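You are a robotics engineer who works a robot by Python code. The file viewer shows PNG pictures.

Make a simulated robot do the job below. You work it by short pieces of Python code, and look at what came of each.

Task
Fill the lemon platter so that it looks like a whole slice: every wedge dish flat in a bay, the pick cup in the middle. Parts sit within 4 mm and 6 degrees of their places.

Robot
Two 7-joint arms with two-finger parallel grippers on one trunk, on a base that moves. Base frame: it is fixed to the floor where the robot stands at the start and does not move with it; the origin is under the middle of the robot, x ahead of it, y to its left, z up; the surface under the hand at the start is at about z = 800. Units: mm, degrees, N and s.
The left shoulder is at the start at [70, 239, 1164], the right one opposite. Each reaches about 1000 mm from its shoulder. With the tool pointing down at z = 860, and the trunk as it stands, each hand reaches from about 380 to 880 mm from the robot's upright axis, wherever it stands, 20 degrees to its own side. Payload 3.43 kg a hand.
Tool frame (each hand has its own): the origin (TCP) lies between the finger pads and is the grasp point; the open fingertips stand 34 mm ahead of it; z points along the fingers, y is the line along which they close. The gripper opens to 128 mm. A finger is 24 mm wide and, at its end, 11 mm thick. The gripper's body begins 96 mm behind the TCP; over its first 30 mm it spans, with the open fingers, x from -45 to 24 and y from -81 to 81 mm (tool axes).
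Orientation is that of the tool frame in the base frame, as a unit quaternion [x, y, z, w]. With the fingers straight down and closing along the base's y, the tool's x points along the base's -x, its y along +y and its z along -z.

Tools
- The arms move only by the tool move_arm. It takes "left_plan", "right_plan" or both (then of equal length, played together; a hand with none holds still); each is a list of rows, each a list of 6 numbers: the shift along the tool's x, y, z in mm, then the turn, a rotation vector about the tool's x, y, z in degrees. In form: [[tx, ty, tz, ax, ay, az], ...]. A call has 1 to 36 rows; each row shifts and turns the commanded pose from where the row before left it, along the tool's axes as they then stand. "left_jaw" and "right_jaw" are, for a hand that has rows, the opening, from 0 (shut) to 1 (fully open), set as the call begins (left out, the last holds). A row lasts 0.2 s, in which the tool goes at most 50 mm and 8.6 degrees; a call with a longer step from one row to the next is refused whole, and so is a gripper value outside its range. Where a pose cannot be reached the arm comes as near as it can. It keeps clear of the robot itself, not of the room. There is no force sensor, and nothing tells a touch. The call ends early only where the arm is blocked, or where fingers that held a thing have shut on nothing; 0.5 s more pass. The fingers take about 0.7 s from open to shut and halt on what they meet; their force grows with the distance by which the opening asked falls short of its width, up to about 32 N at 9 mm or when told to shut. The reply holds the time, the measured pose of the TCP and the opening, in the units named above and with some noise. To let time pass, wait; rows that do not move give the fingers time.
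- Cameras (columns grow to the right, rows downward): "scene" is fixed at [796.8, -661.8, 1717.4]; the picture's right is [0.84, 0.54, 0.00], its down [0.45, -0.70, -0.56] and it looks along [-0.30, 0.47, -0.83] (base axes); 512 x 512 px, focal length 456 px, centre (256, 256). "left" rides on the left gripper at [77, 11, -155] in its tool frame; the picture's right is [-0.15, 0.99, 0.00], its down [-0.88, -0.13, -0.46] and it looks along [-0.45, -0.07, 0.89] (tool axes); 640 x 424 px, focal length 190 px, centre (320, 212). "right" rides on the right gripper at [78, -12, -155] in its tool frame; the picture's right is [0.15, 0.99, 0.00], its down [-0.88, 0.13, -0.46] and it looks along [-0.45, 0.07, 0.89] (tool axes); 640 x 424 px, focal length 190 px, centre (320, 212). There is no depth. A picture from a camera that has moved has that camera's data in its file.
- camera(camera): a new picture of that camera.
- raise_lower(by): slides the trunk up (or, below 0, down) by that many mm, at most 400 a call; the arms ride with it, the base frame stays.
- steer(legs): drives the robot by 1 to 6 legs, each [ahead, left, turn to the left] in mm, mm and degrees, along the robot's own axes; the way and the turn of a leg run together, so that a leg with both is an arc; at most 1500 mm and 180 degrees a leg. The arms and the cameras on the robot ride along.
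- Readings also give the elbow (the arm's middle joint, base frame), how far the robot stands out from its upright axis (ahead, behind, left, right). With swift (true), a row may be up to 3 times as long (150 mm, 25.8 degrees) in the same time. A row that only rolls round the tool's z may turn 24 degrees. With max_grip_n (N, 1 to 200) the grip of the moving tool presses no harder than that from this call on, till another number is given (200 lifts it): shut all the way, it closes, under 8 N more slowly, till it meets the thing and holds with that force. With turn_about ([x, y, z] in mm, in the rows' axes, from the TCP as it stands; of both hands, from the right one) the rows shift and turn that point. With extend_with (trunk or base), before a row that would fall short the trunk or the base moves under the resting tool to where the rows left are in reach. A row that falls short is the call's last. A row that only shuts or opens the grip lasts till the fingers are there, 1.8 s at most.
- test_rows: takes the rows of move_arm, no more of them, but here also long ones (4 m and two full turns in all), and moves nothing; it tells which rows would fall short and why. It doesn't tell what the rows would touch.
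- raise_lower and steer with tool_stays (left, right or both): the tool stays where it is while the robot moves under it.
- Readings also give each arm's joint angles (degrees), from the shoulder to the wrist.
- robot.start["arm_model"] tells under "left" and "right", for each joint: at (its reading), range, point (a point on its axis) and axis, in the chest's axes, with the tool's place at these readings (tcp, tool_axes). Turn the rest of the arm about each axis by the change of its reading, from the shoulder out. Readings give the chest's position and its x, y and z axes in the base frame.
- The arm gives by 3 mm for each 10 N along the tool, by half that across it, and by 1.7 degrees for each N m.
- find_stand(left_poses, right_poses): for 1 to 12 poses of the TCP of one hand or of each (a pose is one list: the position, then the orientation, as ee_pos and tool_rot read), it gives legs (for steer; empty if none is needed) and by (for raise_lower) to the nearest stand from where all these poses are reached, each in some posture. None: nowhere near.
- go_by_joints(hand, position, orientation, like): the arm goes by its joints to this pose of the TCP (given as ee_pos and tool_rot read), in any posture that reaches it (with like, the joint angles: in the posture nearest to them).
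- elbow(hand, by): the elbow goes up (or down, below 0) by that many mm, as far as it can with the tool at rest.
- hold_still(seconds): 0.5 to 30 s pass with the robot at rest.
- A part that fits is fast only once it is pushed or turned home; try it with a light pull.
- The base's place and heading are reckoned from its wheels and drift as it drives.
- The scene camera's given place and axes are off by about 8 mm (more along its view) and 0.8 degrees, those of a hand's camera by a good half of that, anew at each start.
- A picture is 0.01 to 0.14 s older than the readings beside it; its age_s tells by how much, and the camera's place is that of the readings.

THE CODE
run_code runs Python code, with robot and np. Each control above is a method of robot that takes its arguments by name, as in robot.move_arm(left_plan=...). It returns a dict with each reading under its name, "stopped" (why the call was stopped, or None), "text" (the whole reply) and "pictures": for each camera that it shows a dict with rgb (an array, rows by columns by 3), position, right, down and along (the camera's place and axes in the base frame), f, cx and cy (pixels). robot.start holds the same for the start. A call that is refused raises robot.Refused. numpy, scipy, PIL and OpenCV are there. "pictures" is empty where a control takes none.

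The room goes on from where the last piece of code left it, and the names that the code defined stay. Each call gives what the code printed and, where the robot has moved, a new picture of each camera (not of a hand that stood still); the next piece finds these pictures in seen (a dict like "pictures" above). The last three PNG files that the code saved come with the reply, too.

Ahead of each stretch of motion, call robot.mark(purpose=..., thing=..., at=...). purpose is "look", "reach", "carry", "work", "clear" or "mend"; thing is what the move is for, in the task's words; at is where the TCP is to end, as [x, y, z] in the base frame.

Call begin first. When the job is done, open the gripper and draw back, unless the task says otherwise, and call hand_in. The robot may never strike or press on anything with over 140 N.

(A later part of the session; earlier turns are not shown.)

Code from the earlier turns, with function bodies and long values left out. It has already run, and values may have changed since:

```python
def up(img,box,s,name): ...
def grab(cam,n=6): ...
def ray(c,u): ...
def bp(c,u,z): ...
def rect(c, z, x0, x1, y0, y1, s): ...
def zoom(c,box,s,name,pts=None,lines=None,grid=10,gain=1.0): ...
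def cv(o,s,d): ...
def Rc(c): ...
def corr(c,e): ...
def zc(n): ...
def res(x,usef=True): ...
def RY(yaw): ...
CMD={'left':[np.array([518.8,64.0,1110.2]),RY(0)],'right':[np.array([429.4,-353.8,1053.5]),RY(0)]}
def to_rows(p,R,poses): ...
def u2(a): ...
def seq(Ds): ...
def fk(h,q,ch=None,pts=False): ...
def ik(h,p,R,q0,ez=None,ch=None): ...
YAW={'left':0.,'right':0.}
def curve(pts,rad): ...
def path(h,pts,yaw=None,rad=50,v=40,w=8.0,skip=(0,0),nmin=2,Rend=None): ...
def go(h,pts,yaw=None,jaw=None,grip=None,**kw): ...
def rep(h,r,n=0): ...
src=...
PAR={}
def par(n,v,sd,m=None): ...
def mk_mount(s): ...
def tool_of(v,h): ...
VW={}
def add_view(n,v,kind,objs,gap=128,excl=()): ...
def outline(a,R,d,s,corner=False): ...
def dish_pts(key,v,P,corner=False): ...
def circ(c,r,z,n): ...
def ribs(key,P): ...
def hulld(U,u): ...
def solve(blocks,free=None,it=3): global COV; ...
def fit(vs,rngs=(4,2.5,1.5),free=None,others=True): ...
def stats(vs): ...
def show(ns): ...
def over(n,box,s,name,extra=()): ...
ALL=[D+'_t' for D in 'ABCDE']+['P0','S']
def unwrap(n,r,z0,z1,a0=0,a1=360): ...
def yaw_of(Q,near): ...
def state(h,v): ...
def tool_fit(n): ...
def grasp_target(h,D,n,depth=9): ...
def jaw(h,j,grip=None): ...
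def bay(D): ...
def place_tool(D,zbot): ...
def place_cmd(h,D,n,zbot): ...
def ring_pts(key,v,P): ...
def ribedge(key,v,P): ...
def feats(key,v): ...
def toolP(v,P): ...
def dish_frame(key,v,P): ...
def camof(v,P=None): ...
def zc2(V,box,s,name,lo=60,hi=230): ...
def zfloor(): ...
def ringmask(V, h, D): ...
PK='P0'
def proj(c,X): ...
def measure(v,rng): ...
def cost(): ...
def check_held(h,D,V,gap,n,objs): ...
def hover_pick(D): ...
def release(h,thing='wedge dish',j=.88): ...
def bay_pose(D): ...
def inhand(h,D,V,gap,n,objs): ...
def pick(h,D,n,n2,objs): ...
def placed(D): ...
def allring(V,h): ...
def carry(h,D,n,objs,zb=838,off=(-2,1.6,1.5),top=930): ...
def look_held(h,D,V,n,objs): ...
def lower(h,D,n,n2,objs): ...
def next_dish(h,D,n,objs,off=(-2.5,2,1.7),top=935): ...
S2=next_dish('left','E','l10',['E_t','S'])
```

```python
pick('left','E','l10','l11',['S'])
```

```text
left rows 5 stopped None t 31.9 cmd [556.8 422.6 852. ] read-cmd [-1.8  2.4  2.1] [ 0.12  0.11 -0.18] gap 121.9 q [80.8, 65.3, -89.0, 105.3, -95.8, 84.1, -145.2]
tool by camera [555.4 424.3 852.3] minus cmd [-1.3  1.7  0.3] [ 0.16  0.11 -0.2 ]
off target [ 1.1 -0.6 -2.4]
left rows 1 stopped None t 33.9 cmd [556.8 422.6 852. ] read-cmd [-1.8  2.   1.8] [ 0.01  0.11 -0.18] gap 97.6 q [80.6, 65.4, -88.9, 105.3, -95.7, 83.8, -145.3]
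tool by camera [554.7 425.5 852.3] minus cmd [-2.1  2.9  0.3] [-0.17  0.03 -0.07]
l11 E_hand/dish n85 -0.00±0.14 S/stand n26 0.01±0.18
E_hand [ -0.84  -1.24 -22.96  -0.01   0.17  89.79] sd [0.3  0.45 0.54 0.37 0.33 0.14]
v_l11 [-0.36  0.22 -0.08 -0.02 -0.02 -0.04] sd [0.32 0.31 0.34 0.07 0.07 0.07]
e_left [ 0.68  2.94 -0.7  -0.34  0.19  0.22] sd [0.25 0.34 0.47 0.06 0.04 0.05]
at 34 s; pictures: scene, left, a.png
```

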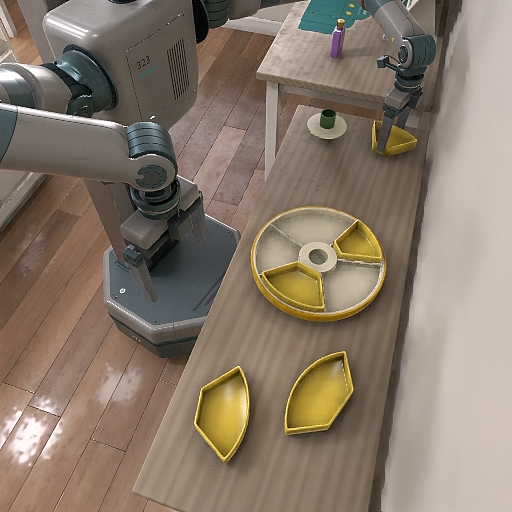

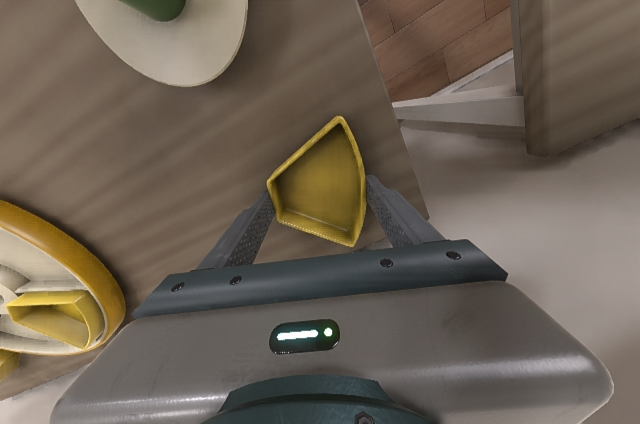

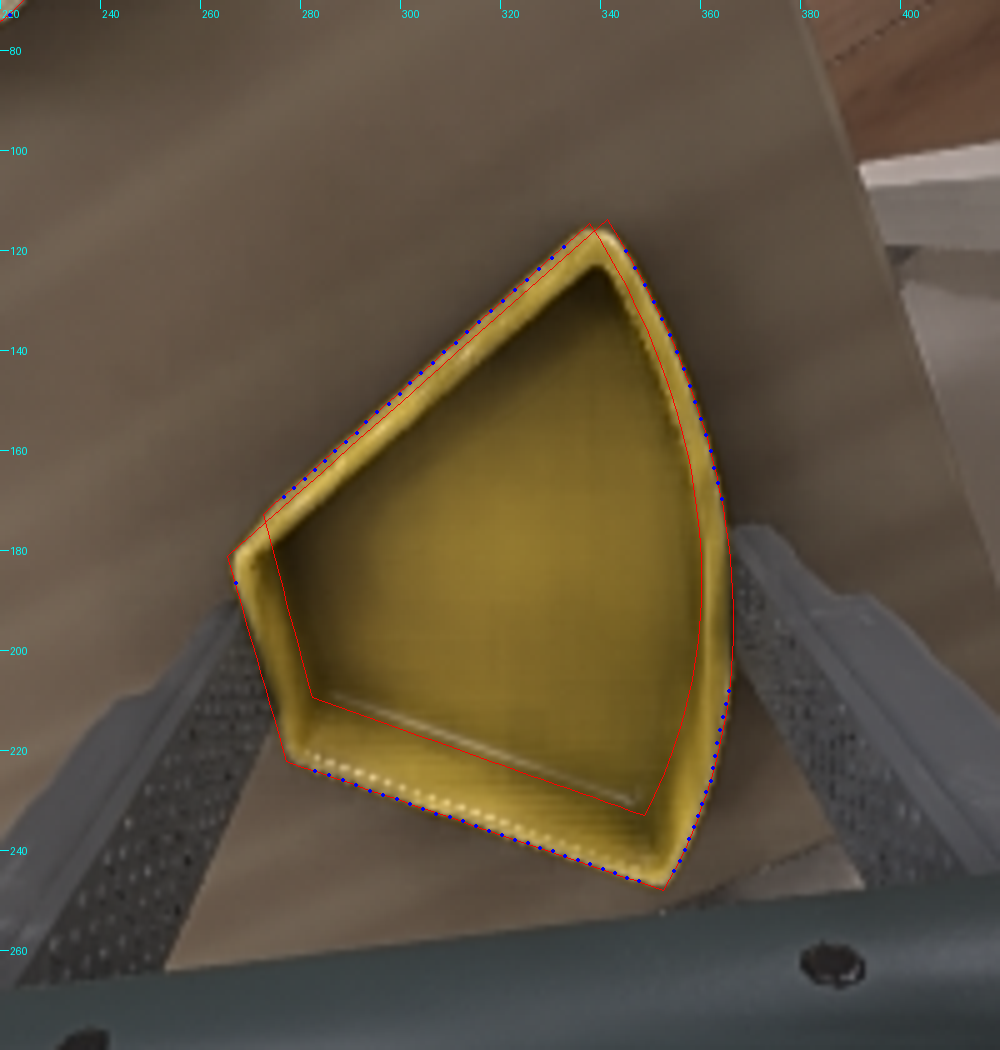

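```python
V=carry('left','E','l12',['C_b','D_b'],zb=846,off=(-1.6,2.3,1.4),top=935)
```

```text
left rows 20 stopped None t 39.0 cmd [495.8 -95.9 898.4] read-cmd [-2.1  0.1  0.7] [-0.1   0.06 -0.11] gap 97.6 q [86.6, 5.2, -89.9, 102.2, -93.5, 90.2, 29.0]
tool by camera [492.9 -93.9 900.5] minus cmd [-3.   2.1  2.1] [-0.08  0.05  0.04]
l12 E_handl12/dish n68 -0.03±0.18 P0/ring n58 -0.23±0.85 P0/hole n21 -0.01±0.58 P0/hub n17 0.53±0.78 P0/rim n13 0.38±0.74 P0/ribs n6 -0.38±0.56 C_b/dish n110 -0.09±0.32 D_b/dish n29 -0.34±0.51
E_hand [ -0.84  -1.24 -22.96  -0.01   0.17  89.79] sd 
E_handl12 [ -1.39  -0.93 -22.53   0.16  -0.27  89.82] sd [0.29 0.24 0.39 0.68 0.64 0.2 ]
v_l12 [-0.44 -1.23  1.01  0.18 -0.09  0.26] sd [0.2  0.21 0.17 0.04 0.04 0.05]
bottom minus place [-0.7 -2.2 33.8] yaw -0.2 tilt [0.2 0.5]
l12 E_hand/dish n69 -0.09±0.32 P0/ring n62 -0.14±0.21 P0/hole n22 0.07±0.24 P0/hub n16 0.28±0.42 P0/rim n24 -0.19±0.36 P0/ribs n19 -0.08±0.15 C_b/dish n110 0.04±0.13 D_b/dish n52 0.03±0.24
E_hand [ -1.3   -1.16 -22.85  -0.1   -0.08  89.87] sd [0.27 0.41 0.52 0.36 0.31 0.11]
P0 [582.71 -58.8   -0.  ] sd [0.24 0.24 0.  ]
v_l12 [-0.47 -0.82  0.59  0.09 -0.03  0.07] sd [0.31 0.3  0.26 0.06 0.05 0.06]
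e_left [ 0.6   2.69 -0.78 -0.35  0.19  0.27] sd [0.23 0.33 0.46 0.06 0.04 0.05]
dish bottom [495.1 -95.4 845.8] to go [  0.1   1.5 -34.1] -0.12
at 39 s; pictures: scene, left, a.png
```

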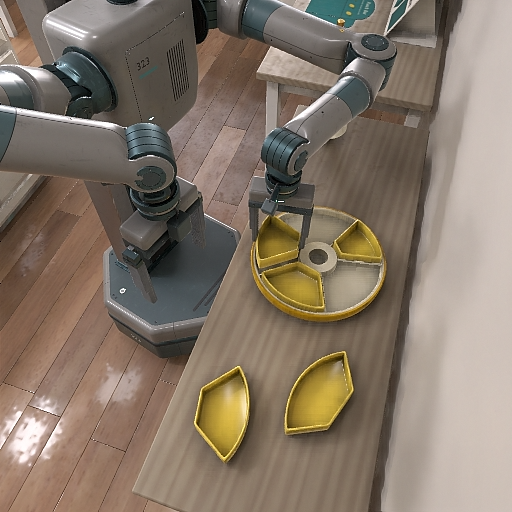

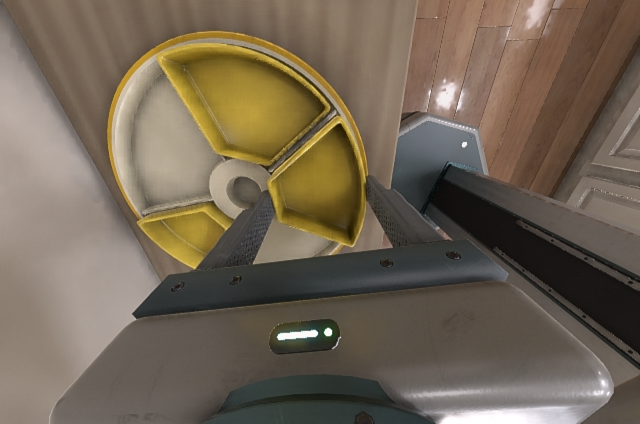

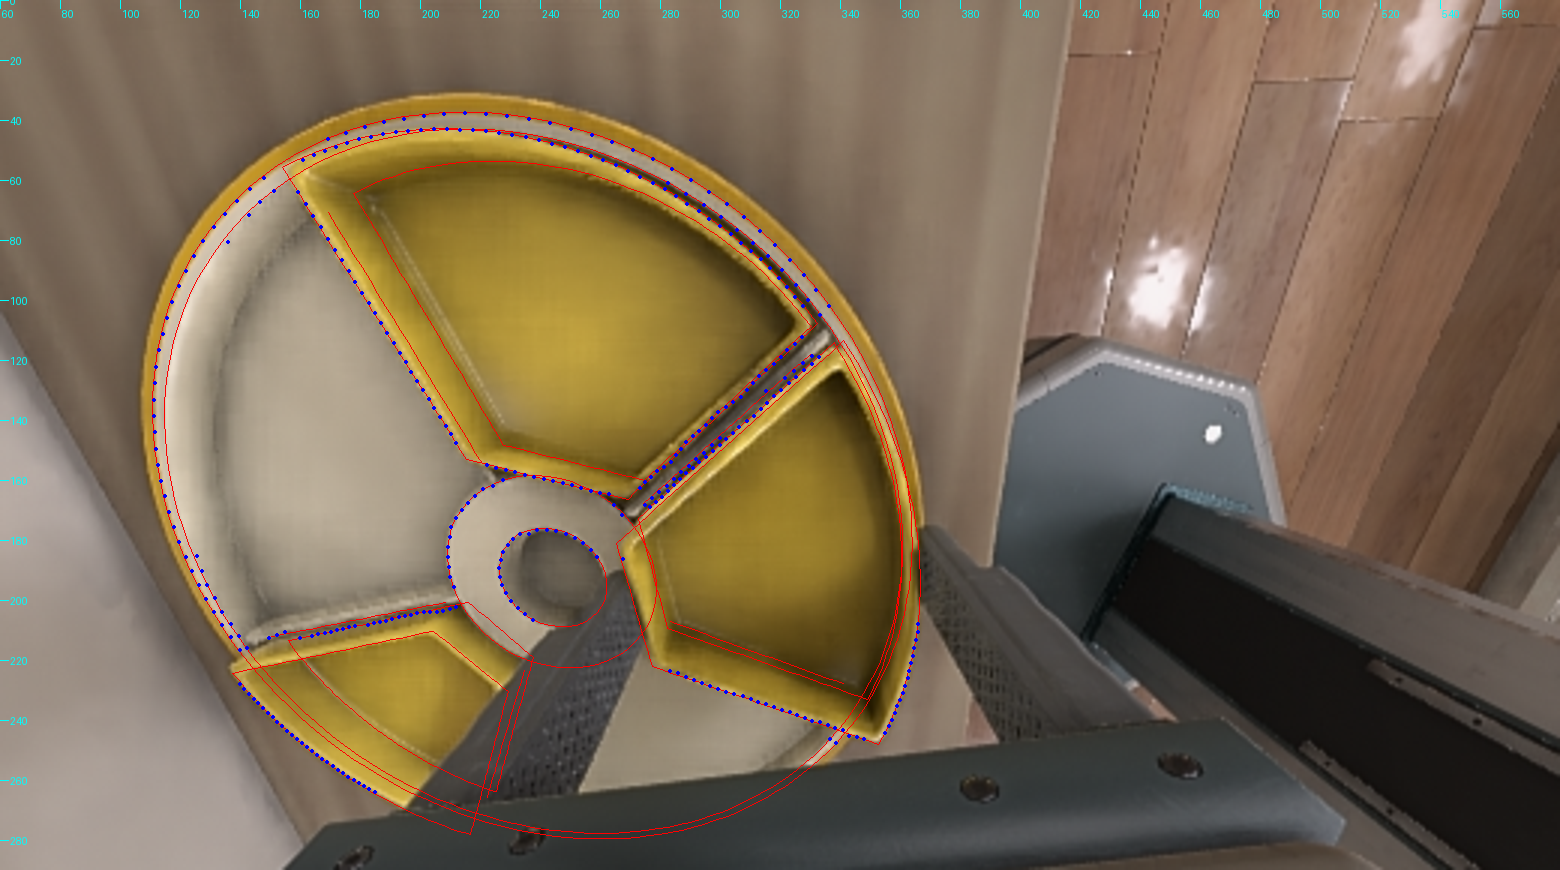

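```python
def lower(h,D,n,n2,objs):
    p,y=place_cmd(h,D,n,zfloor()-.5); dz=CMD[h][0][2]-p[2]
    r=go(h,[p+[0,0,dz-5],p],yaw=y,rad=2,v=10,skip=(0,dz-8))
    V=grab(h); state(h,V)
    add_view(n2,V,h,[D+'_hand',PK]+objs,gap=98,excl=ringmask(V,h,D)); fit([n2],(3,2.5,2,2),free=['v_'+n2],others=False); stats([n2]); show(['v_'+n2])
    place_cmd(h,D,n2,zfloor()); over(n2,(60,0,580,290),3,'a.png'); VW.pop(n2)
show(['C_b','D_b','z_b']); print(bay_pose('C'),bay_pose('D'))
lower('left','E','l12','l13',['C_b','D_b'])
```

```text
C_b [ 581.49 -153.31  -90.76] sd [0.3  0.37 0.11]
D_b [639.28  19.3   52.77] sd [0.44 0.48 0.38]
z_b [843.41] sd [0.51]
(array([ 580.80941303, -153.10686608]), np.float64(-91.15686232269078)) (array([640.98719729,  15.36272479]), np.float64(51.843137677309215))
dish bottom [495.1 -95.4 845.8] to go [  0.1   1.5 -34.6] -0.12
left rows 6 stopped None t 40.6 cmd [495.9 -94.5 863.8] read-cmd [-1.2  0.9  3.4] [-0.32 -0.06  0.17] gap 97.6 q [84.0, 5.5, -92.0, 101.9, -96.6, 88.3, 28.7]
tool by camera [493.6 -92.  867.2] minus cmd [-2.2  2.4  3.4] [-0.2  -0.06  0.25]
l13 E_hand/dish n70 0.16±0.32 P0/ring n59 -0.04±0.12 P0/hole n21 -0.03±0.23 P0/hub n16 0.28±0.60 P0/rim n27 -0.14±0.21 P0/ribs n3 1.39±2.06 C_b/dish n110 0.04±0.24 D_b/dish n45 0.04±0.32
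v_l13 [-0.3  -0.57 -0.28  0.13 -0.03  0.05] sd [0.16 0.17 0.14 0.04 0.04 0.04]
dish bottom [495.9 -94.  813.4] to go [-0.8  0.1 -1.6] -0.22
at 41 s; pictures: scene, left, a.png
```

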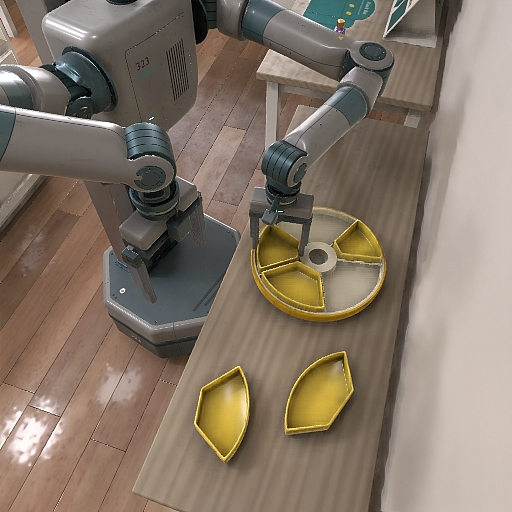

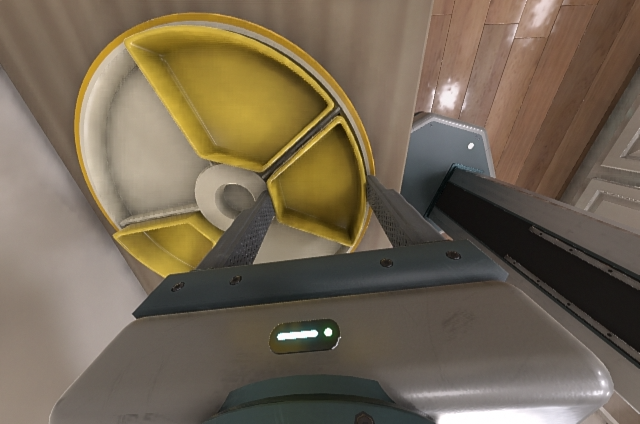

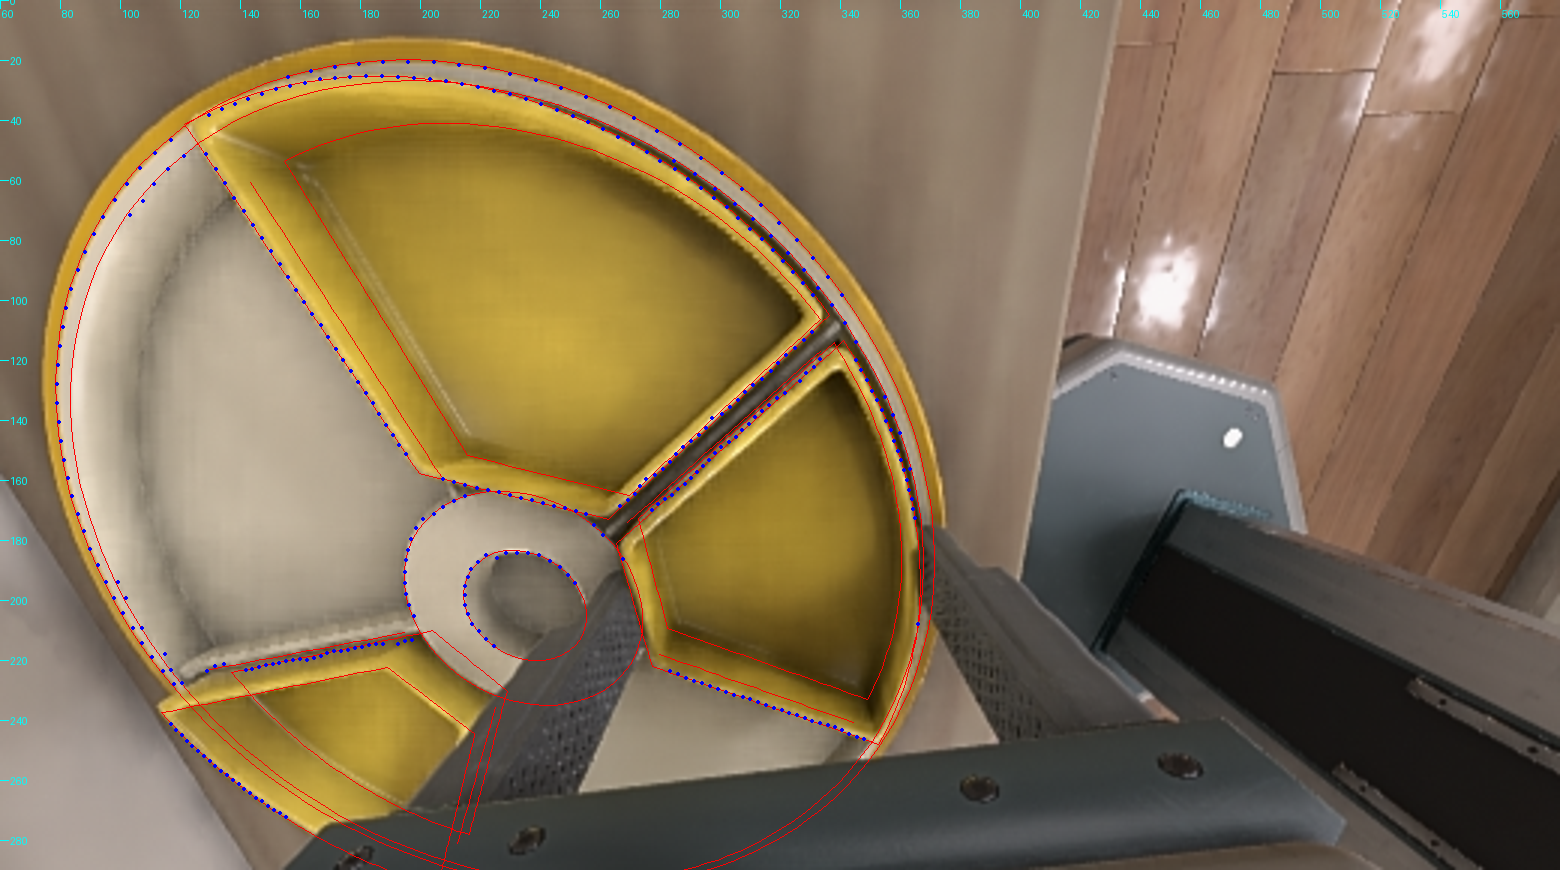

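```python
s2=src[src.index('def measure'):src.index('EXTRA=[]')].replace('def measure','def _measure').replace("            for k,Xo in occ.items():","            if key.endswith('_b') or key.endswith('_f'): ok[len(ok)//2:]=False\n            for k,Xo in occ.items():")
exec(s2)
def zfloor(): return PAR['hub'][2]-16.4
def cup_pts(key,v,P):
    rt,rb,H=P['cup']; X1,T1=circ([0,0],rt,0,60); X2,T2=circ([0,0],rb,-H,60)
    p=P[key]
    if len(p)==3: t,Q=p,np.eye(3)
    else: t,Q=dish_frame(key,v,P)
    return np.r_[X1,X2]@Q.T+t,np.r_[T1,T2]@Q.T
par('cup',[22,20,42],[5,5,15]); par('K_s',[381.5,360.5,875],20)
add_view('s2',S2,'scene',['A_t','B_t','C_b','D_b','P0','S','K_s'])
VW['l0']['objs']=ALL+['K_s']; VW['l10']['objs']=['E_t','S','K_s']; VW['l11']['objs']=['E_hand','S','K_s']
fit(['l0','s2'],(4,3,2),free=['cup','K_s'],others=False); show(['cup','K_s'])
fit(['l0','s2','l10','l11'],(5,3,2),free=['cup','K_s'],others=False); placed('D')
fit(list(VW),(3,2,2)); stats(['s2','l0','l10','l11']); show(['cup','K_s','S','C_b','D_b','z_b','P0','hub','e_left','e_right','A_t','B_t']); print(bay_pose('C'),bay_pose('D'))
over('l10',(110,0,280,100),7,'a.png'); over('s2',(295,95,360,150),14,'b.png'); over('l0',(425,0,525,95),10,'c.png')
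```

```text
cup [22.23 20.78 37.41] sd [0.21 0.31 0.69]
K_s [382.05 359.92 878.34] sd [0.22 0.67 0.74]
s2 A_t/dish n113 0.01±0.17 B_t/dish n113 0.00±0.15 C_b/dish n66 -0.12±0.19 D_b/dish n70 -0.04±0.21 P0/ring n98 0.01±0.36 P0/hole n36 0.03±0.23 P0/hub n34 -0.04±0.41 P0/rim n89 0.05±0.28 P0/ribs n19 0.33±0.61 S/stand n50 0.03±0.19 K_s/cup n65 0.12±0.19
l0 A_t/dish n114 -0.00±0.18 B_t/dish n37 -0.13±0.19 C_t/dish n113 -0.26±0.38 D_t/dish n89 -0.00±0.36 E_t/dish n110 0.24±0.36 P0/ring n132 0.06±0.28 P0/hole n35 0.08±0.13 P0/hub n52 -0.08±0.30 P0/rim n116 0.09±0.28 P0/ribs n87 0.05±0.26 S/stand n53 0.03±0.24 K_s/cup n43 -0.01±0.20
l10 E_t/dish n110 -0.00±0.18 S/stand n32 -0.09±0.14 K_s/cup n29 -0.02±0.21
l11 E_hand/dish n85 -0.00±0.19 S/stand n26 0.04±0.19 K_s/cup n14 -0.02±0.10
cup [22.03 21.84 37.2 ] sd [0.18 0.17 0.57]
K_s [381.81 361.99 876.85] sd [0.37 0.36 0.69]
S [381.57 361.68  57.83 834.42] sd [0.36 0.35 0.13 0.53]
C_b [ 581.54 -153.35  -90.73] sd [0.29 0.37 0.1 ]
D_b [641.49  17.23  52.13] sd [0.36 0.47 0.34]
z_b [843.53] sd [0.5]
P0 [582.71 -58.88  -0.  ] sd [0.24 0.24 0.  ]
hub [ 22.59  43.62 829.06] sd [0.13 0.15 0.5 ]
e_left [ 0.62  2.8  -0.8  -0.32  0.19  0.27] sd [0.22 0.32 0.46 0.05 0.04 0.05]
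e_right [ 7.19 -1.37  2.38 -0.    0.08  0.22] sd [0.77 0.72 0.93 0.18 0.19 0.15]
A_t [ 599.96 -468.26   25.29] sd [0.55 0.56 0.09]
B_t [ 740.43 -338.21  173.74] sd [0.56 0.46 0.11]
(array([ 580.81435069, -153.32247176]), np.float64(-91.14789655816679)) (array([641.05711612,  15.41238162]), np.float64(51.85210344183321))
at 41 s; pictures: a.png, b.png, c.png
```

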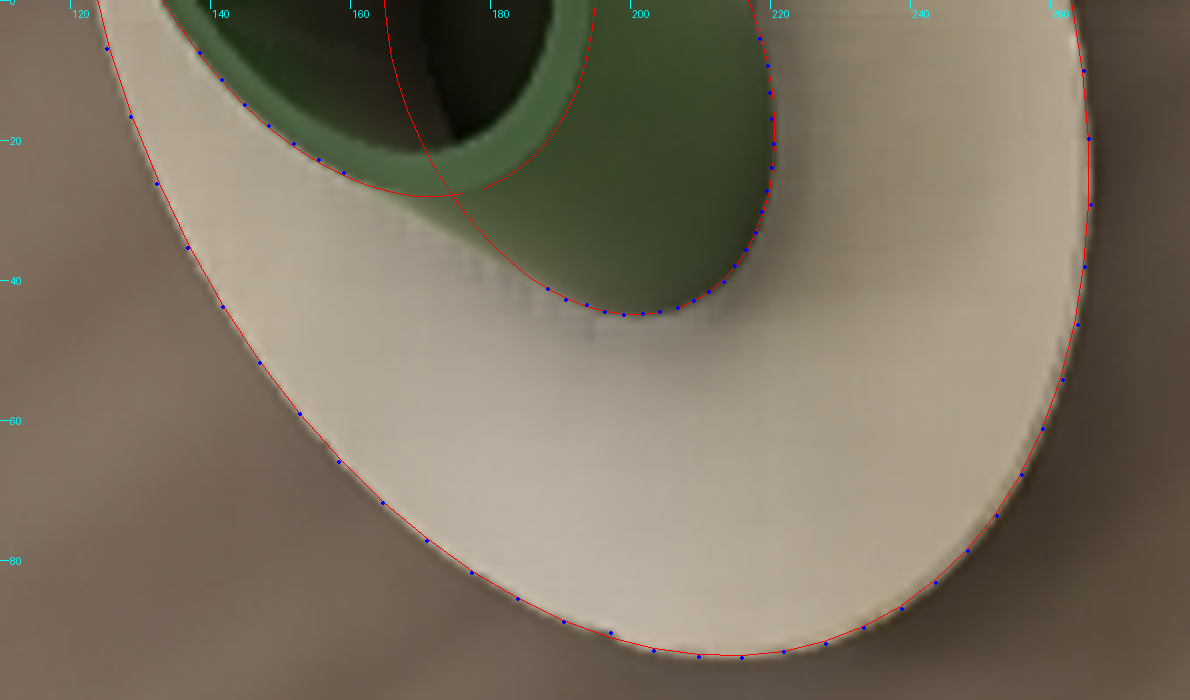

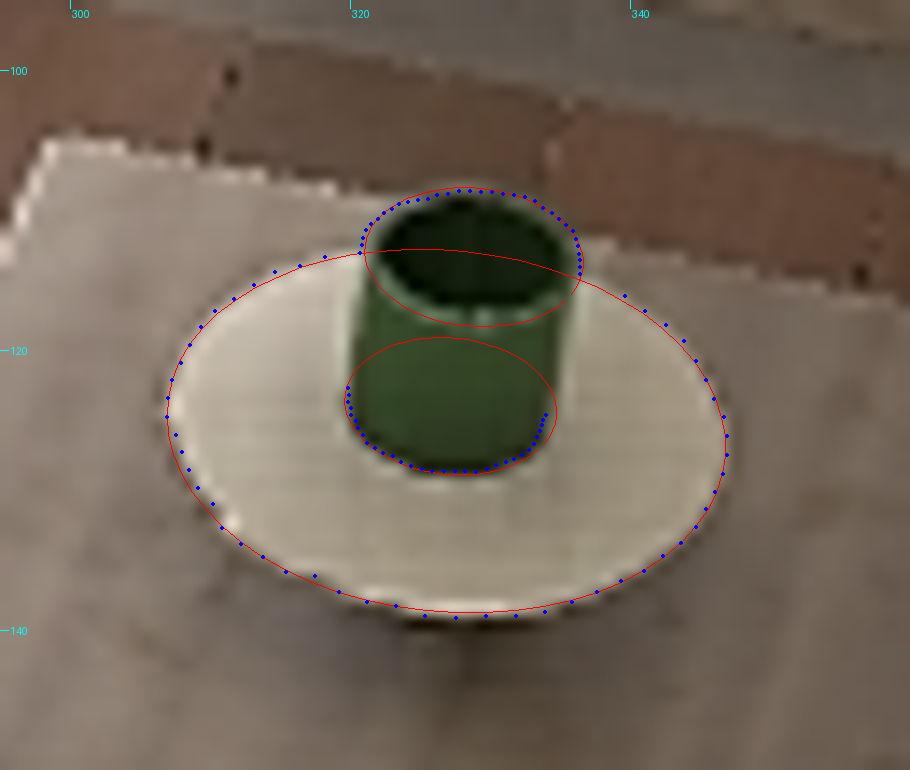

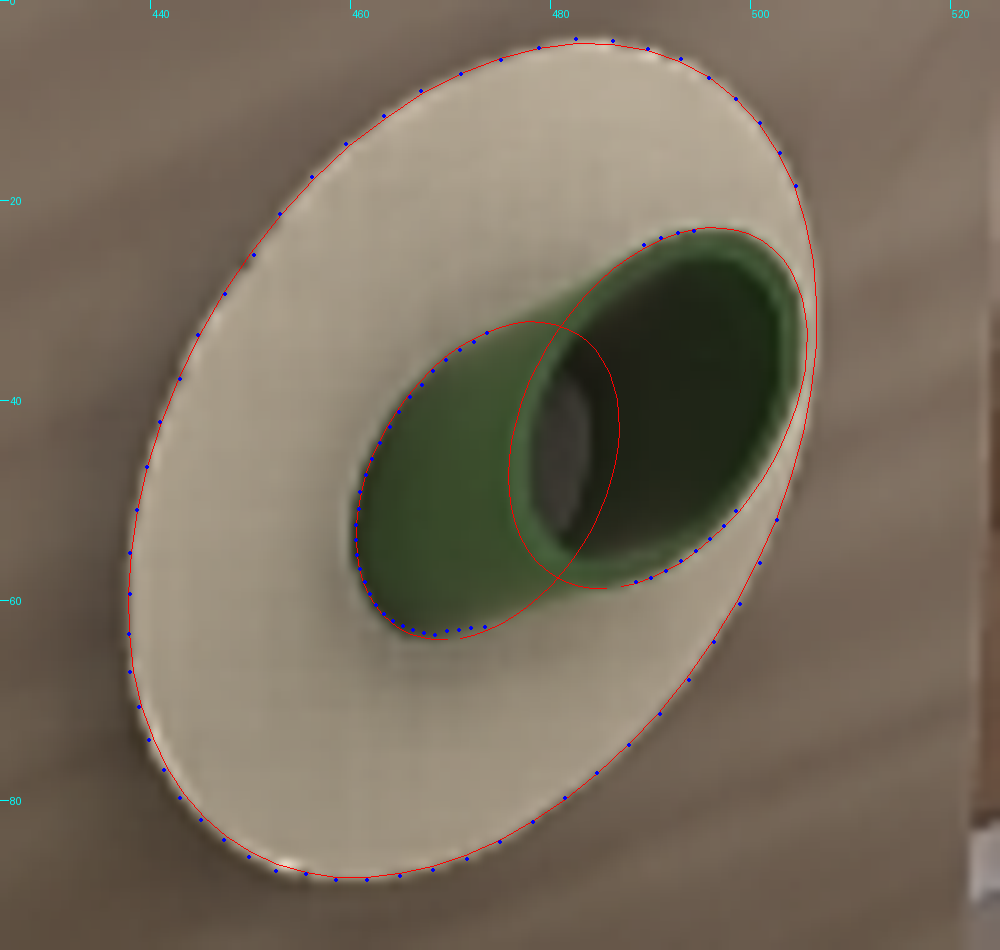

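```python
c=CMD['left'][0]; k=PAR['K_s']; p=np.array([k[0],k[1],942.])-[-2,2.5,1.7]
pts=[[c[0],c[1],965],[p[0],p[1],975],p]; kw=dict(yaw=100,rad=[(65,110),(90,30)],skip=(40,15))
tr=robot.test_rows(left_plan=to_rows(*CMD['left'],path('left',pts,**kw)[0]+[(p-[0,0,58],RY(100))])); print(tr['text'])
if 'every row' in tr['text']:
    release('left'); placed('E')
    robot.mark(purpose='reach',thing='pick cup',at=[round(k[0],1),round(k[1],1),886.])
    r=go('left',pts,**kw); print(r['left_elbow'])
    V=grab('left'); state('left',V); S3=grab('scene'); zoom(S3,(245,200,395,330),8,'b.png')
    add_view('l14',V,'left',['S','K_s'],gap=r['left_finger_gap']); fit(['l14'],(3,2,2)); stats(['l14']); show(['cup','K_s','S','v_l14']); over('l14',(220,70,420,280),5,'a.png')
p,y=hover_pick('A'); p[2]=905
qs=np.array(r['right_joint angles'])
for ez in (1160,1230,1300):
    q,e=ik('right',p,RY(y),np.array([87,63,-88,92,-91,90,-86.]),ez); print(ez,q.round(),round(e,2))
    print(np.array([np.r_[fk('right',qs+(q-qs)*t)[0],fk('right',qs+(q-qs)*t,pts=True)[2][3]] for t in np.linspace(0,1,9)]).round())
```

```text
every row is in reach
left rows 1 stopped None t 41.3 cmd [495.9 -94.5 863.8] read-cmd [-1.9  2.9  3.1] [-0.25  0.03  0.17] gap 112.6 q [84.0, 5.6, -92.2, 102.0, -96.7, 88.3, 28.8]
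left rows 17 stopped None t 45.8 cmd [383.8 359.5 940.3] read-cmd [-0.9  1.8  2. ] [-0.16 -0.01  0.14] gap 112.6 q [86.5, 76.7, -82.7, 140.2, -87.7, 92.8, -16.3]
[200.0, 650.1, 1161.5]
tool by camera [382.8 362.6 942. ] minus cmd [-1.   3.1  1.7] [-0.11 -0.07  0.17]
l14 S/stand n60 -0.04±0.12 K_s/cup n64 -0.01±0.17
cup [22.17 21.92 37.04] sd [0.14 0.14 0.53]
K_s [381.54 361.93 876.74] sd [0.3  0.31 0.65]
S [381.42 361.7   57.84 834.55] sd [0.3  0.3  0.13 0.52]
v_l14 [-0.17 -0.12  0.12  0.02 -0.02 -0.  ] sd [0.32 0.32 0.33 0.06 0.06 0.07]
1160 [ 89.  63. -92.  93. -90.  87. -85.] 0.0
[[ 427. -353. 1057.  194. -566. 1414.]
 [ 433. -437. 1064.  127. -606. 1380.]
 [ 428. -501. 1047.   83. -637. 1326.]
 [ 428. -538. 1009.   66. -658. 1262.]
 [ 442. -547.  962.   78. -667. 1200.]
 [ 471. -533.  920.  116. -666. 1152.]
 [ 510. -507.  892.  172. -655. 1127.]
 [ 555. -481.  886.  235. -635. 1129.]
 [ 601. -468.  905.  293. -607. 1160.]]
1230 [ 110.   60. -123.   93.  -81.   74.  -87.] 0.0
[[ 427. -353. 1057.  194. -566. 1414.]
 [ 427. -441. 1059.  117. -609. 1378.]
 [ 420. -501. 1032.   69. -641. 1317.]
 [ 423. -524.  982.   57. -661. 1246.]
 [ 443. -515.  929.   81. -669. 1184.]
 [ 477. -485.  888.  131. -664. 1145.]
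 [ 517. -455.  866.  195. -650. 1138.]
 [ 560. -444.  869.  257. -626. 1168.]
 [ 601. -468.  905.  301. -596. 1229.]]
1300 [ 123.   52. -147.   93.  -69.   61.  -90.] 0.01
[[ 427. -353. 1057.  194. -566. 1414.]
 [ 423. -441. 1052.  111. -613. 1372.]
 [ 415. -490. 1012.   64. -647. 1301.]
 [ 424. -494.  953.   61. -665. 1222.]
 [ 450. -462.  897.  100. -668. 1161.]
 [ 486. -417.  858.  165. -657. 1133.]
 [ 523. -388.  841.  236. -635. 1149.]
 [ 562. -401.  851.  293. -605. 1206.]
 [ 601. -468.  905.  316. -568. 1293.]]
at 46 s; pictures: scene, left, b.png, a.png
```

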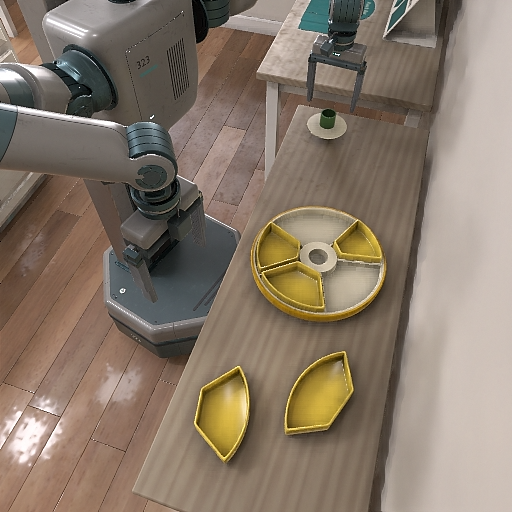

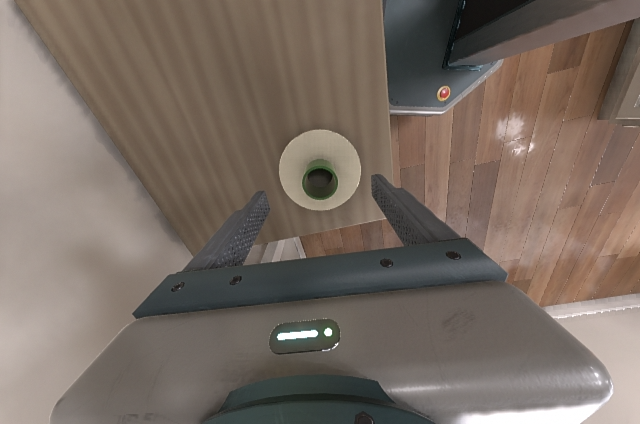

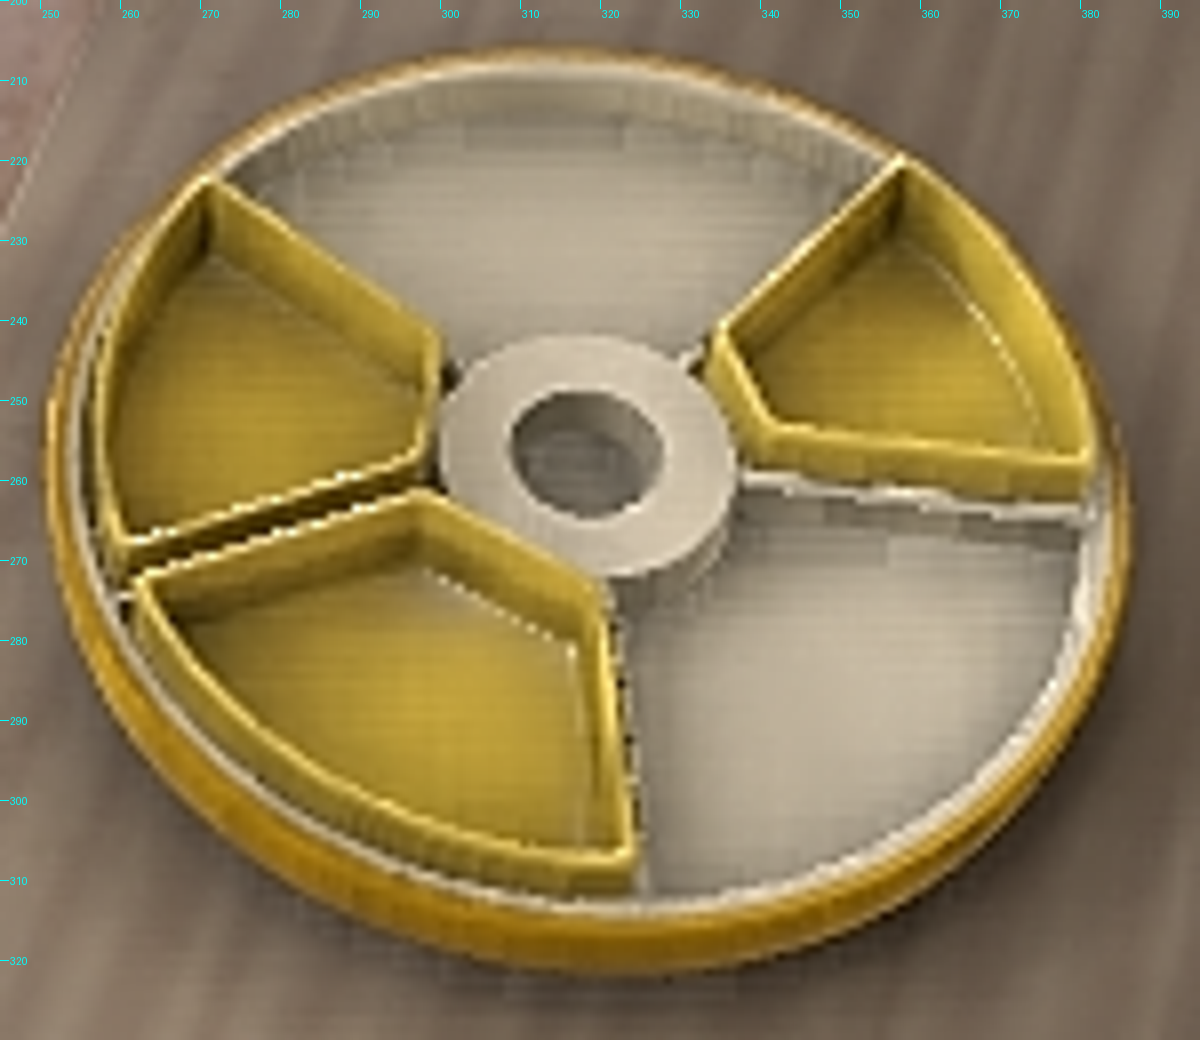

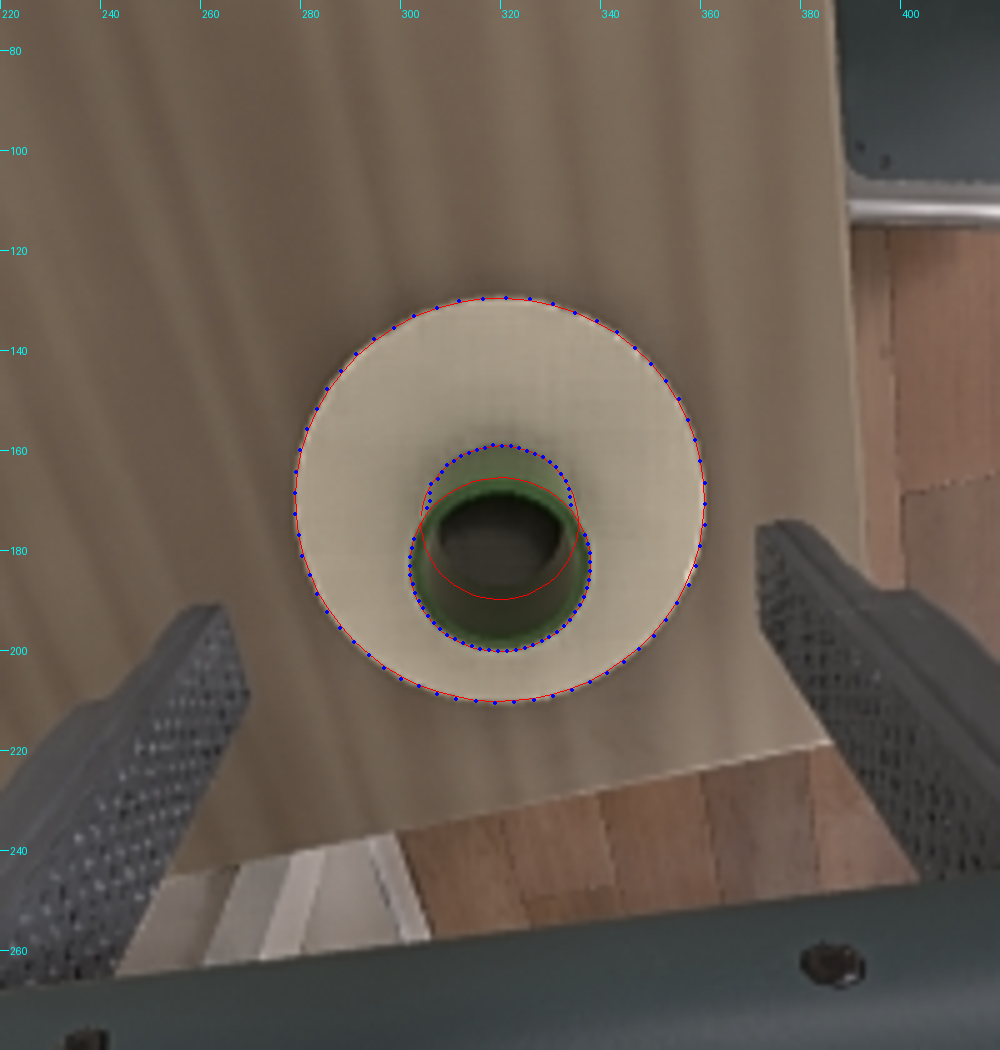

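```python
p,y=hover_pick('A'); p[2]=945
q,e=ik('right',p,RY(y),np.array([87,63,-88,92,-91,90,-86.]),1165); print(q.round(),e)
lo=[]
for t in np.linspace(0,1,21):
    a,b=fk('right',qs+(q-qs)*t); lo.append(min((a+b.apply([0,s*75,34]))[2] for s in (1,-1)))
print(np.round(lo))
if min(lo)>865:
    robot.mark(purpose='reach',thing='wedge dish',at=[round(p[0],1),round(p[1],1),855.])
    r=robot.go_by_joints(hand='right',position=p.tolist(),orientation=RY(y).as_quat().tolist(),like=q.tolist())
    CMD['right']=[p.copy(),RY(y)]; YAW['right']=y; rep('right',r); print(r['text'])
    V=grab('right'); state('right',V)
    add_view('r1',V,'right',['A_t','B_t','P0','C_b','E_b']); VW['r1']['skip']=[('P0','rim'),('P0','ribs'),('P0','hub')]
    add_view('s3',S3,'scene',['A_t','B_t','C_b','D_b','E_b','P0'])
    fit(['r1','s3'],(4,3,2,2)); stats(['r1']); show(['A_t','B_t','E_b','v_r1','v_r0','e_right']); print(bay_pose('E')); print(grasp_target('right','A','r1',10)); over('r1',(0,0,640,300),2,'a.png')
```

```text
[ 90.  63. -87.  93. -90.  93. -85.] 5.804282272947603e-05
[1023. 1029. 1031. 1029. 1022. 1011.  998.  982.  964.  947.  930.  914.  900.  889.  881.  876.  875.  878.  885.  896.  911.]
right rows 0 stopped None t 52.0 cmd [ 601.1 -467.9  945. ] read-cmd [ 1.5 -0.4 -2.4] [-0.04  0.16  0.01] gap 128.2 q [88.1, 63.3, -84.3, 93.4, -90.7, 94.0, -85.4]
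clock: 52.0
left_ee_pos: [382.8, 360.9, 942.9]
left_tool_rot: [0.767, -0.642, 0.001, 0.001]
left_finger_gap: 112.6
left_joint angles: [86.7, 76.6, -82.6, 140.3, -87.4, 93.0, -16.2]
left_elbow: [200.7, 647.2, 1161.2]
right_ee_pos: [602.6, -468.3, 942.6]
right_tool_rot: [0.535, 0.845, -0.001, -0.001]
right_finger_gap: 128.2
right_joint angles: [88.1, 63.3, -84.3, 93.4, -90.7, 94.0, -85.4]
right_elbow: [288.7, -608.9, 1159.1]
trunk travel left (down, up): [-644.0, 296.0]
robot x, y, heading: [2.9, 1.4, -0.2]
stands out: [681.0, 299.0, 720.0, 681.0]
chest position: [3.2, -0.2, 1162.5]
chest axes: [[1.0, 0.0, -0.0032], [0.0, 1.0, 0.0001], [0.0032, -0.0001, 1.0]]
tool by camera [ 601.9 -469.5  942.8] minus cmd [ 0.8 -1.6 -2.2] [-0.1  -0.01  0.14]
r1 A_t/dish n110 -0.04±0.13 B_t/dish n109 0.09±0.13
A_t [ 600.31 -469.2    25.38] sd [0.43 0.44 0.07]
B_t [ 741.04 -338.82  173.8 ] sd [0.46 0.37 0.08]
E_b [495.2  -94.03 201.24] sd [0.46 0.43 0.52]
v_r1 [ 0.14 -0.49 -0.23  0.09  0.03  0.02] sd [0.34 0.35 0.37 0.06 0.06 0.06]
v_r0 [ 1.09 -1.85  0.31 -0.14 -0.06 -0.12] sd [0.72 0.72 0.65 0.13 0.11 0.08]
e_right [ 6.96 -0.82  1.39  0.25  0.18  0.26] sd [0.56 0.62 0.63 0.14 0.12 0.08]
(array([495.17619439, -94.43059078]), np.float64(201.88749043044533))
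(array([ 600.6244086 , -467.94045476,  857.0943669 ]), np.float64(-64.76076812482759), array([ 601.16287654, -468.79732445,  854.77112754]))
at 52 s; pictures: scene, right, a.png
```

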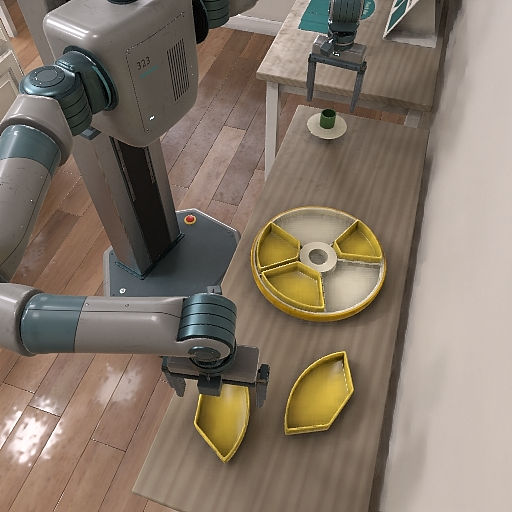

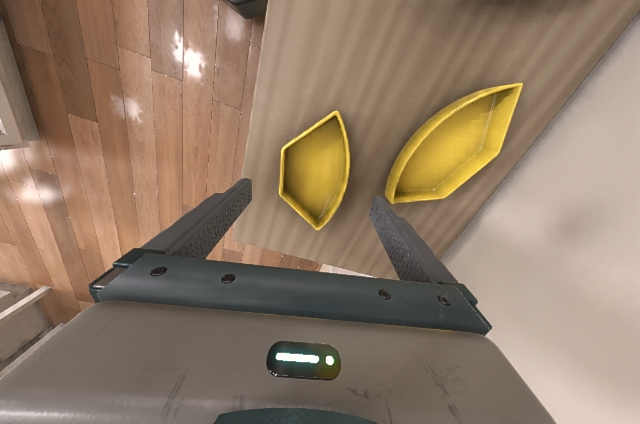

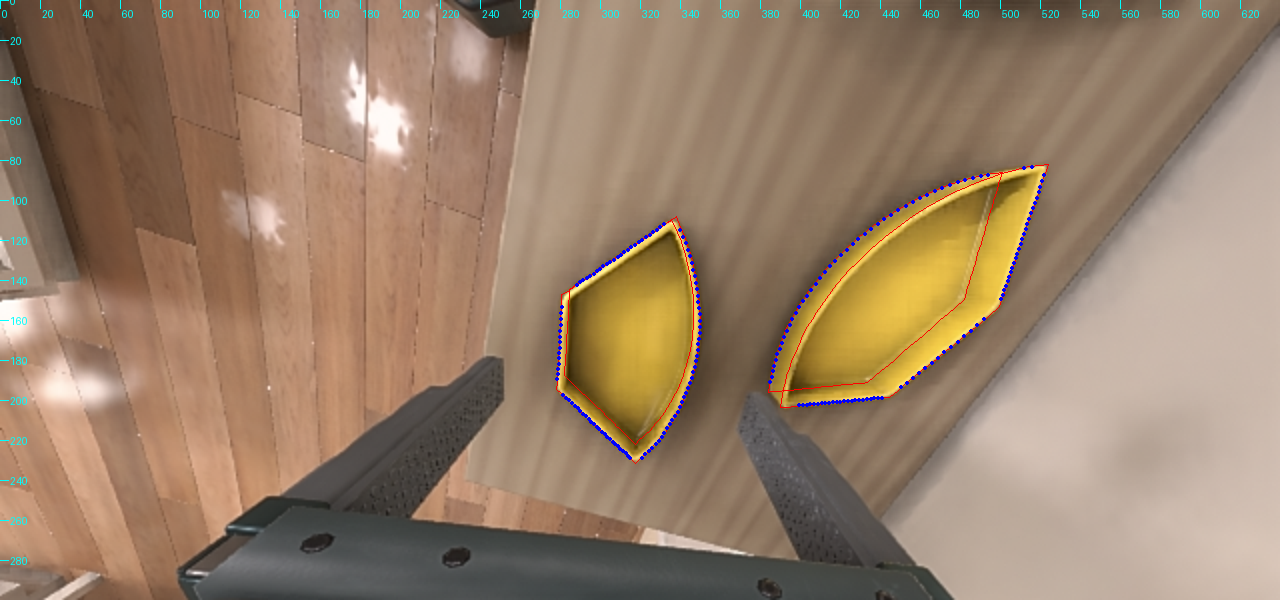

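```python
tr=robot.test_rows(right_plan=to_rows(*CMD['right'],seq('AB'))); print(tr['text'])
def pick(h,D,n,n2,objs,dz=0):
    p,y,g=grasp_target(h,D,n,10); p[2]+=dz
    r=go(h,[p+[0,0,22],p],yaw=y,rad=10,v=28,jaw=.95)
    if r['stopped']: return
    V=grab(h); state(h,V); add_view(n2+'a',V,h,[D+'_t']+objs,gap=r[h+'_finger_gap']); VW[n2+'a']['skip']=[('P0','rim'),('P0','ribs'),('P0','hub'),('P0','hole')]
    fit([n2+'a'],(3,2,2)); d=grasp_target(h,D,n2+'a',10)[0]-CMD[h][0]; print('to go',d.round(1))
    if np.abs(d).max()>2.5: return
    r=jaw(h,0,22); V=grab(h); state(h,V); inhand(h,D,V,r[h+'_finger_gap'],n2,objs)
if 'every row' in tr['text']: pick('right','A','r1','r2',['B_t'],dz=-1.5)
```

```text
every row is in reach
right rows 6 stopped None t 53.7 cmd [ 600.6 -467.9  855.6] read-cmd [0.2 0.4 0.2] [-0.04  0.16  0.08] gap 122.1 q [79.8, 62.9, -86.0, 92.7, -94.9, 85.1, -85.6]
tool by camera [ 600.7 -469.1  855.7] minus cmd [ 0.1 -1.2  0.2] [-0.09  0.07  0.15]
to go [ 0.9 -0.8 -0.8]
right rows 1 stopped None t 55.5 cmd [ 600.6 -467.9  855.6] read-cmd [0.2 0.7 0. ] [0.03 0.25 0.08] gap 97.9 q [79.8, 62.9, -86.0, 92.6, -94.9, 85.2, -85.6]
tool by camera [ 600.8 -468.9  855.7] minus cmd [ 0.1 -0.9  0.1] [-0.08  0.18  0.18]
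r2 A_hand/dish n83 0.01±0.17 B_t/dish n111 0.01±0.06
A_hand [  0.95  -1.4  -24.82  -0.15  -0.08  90.19] sd [0.41 0.4  0.59 0.35 0.35 0.13]
v_r2 [-0.1  -0.35  0.03  0.04 -0.01 -0.02] sd [0.29 0.3  0.31 0.06 0.06 0.06]
e_right [ 7.66 -1.74  0.71  0.08  0.02  0.22] sd [0.42 0.51 0.53 0.11 0.09 0.06]
at 56 s; pictures: scene, right, a.png
```

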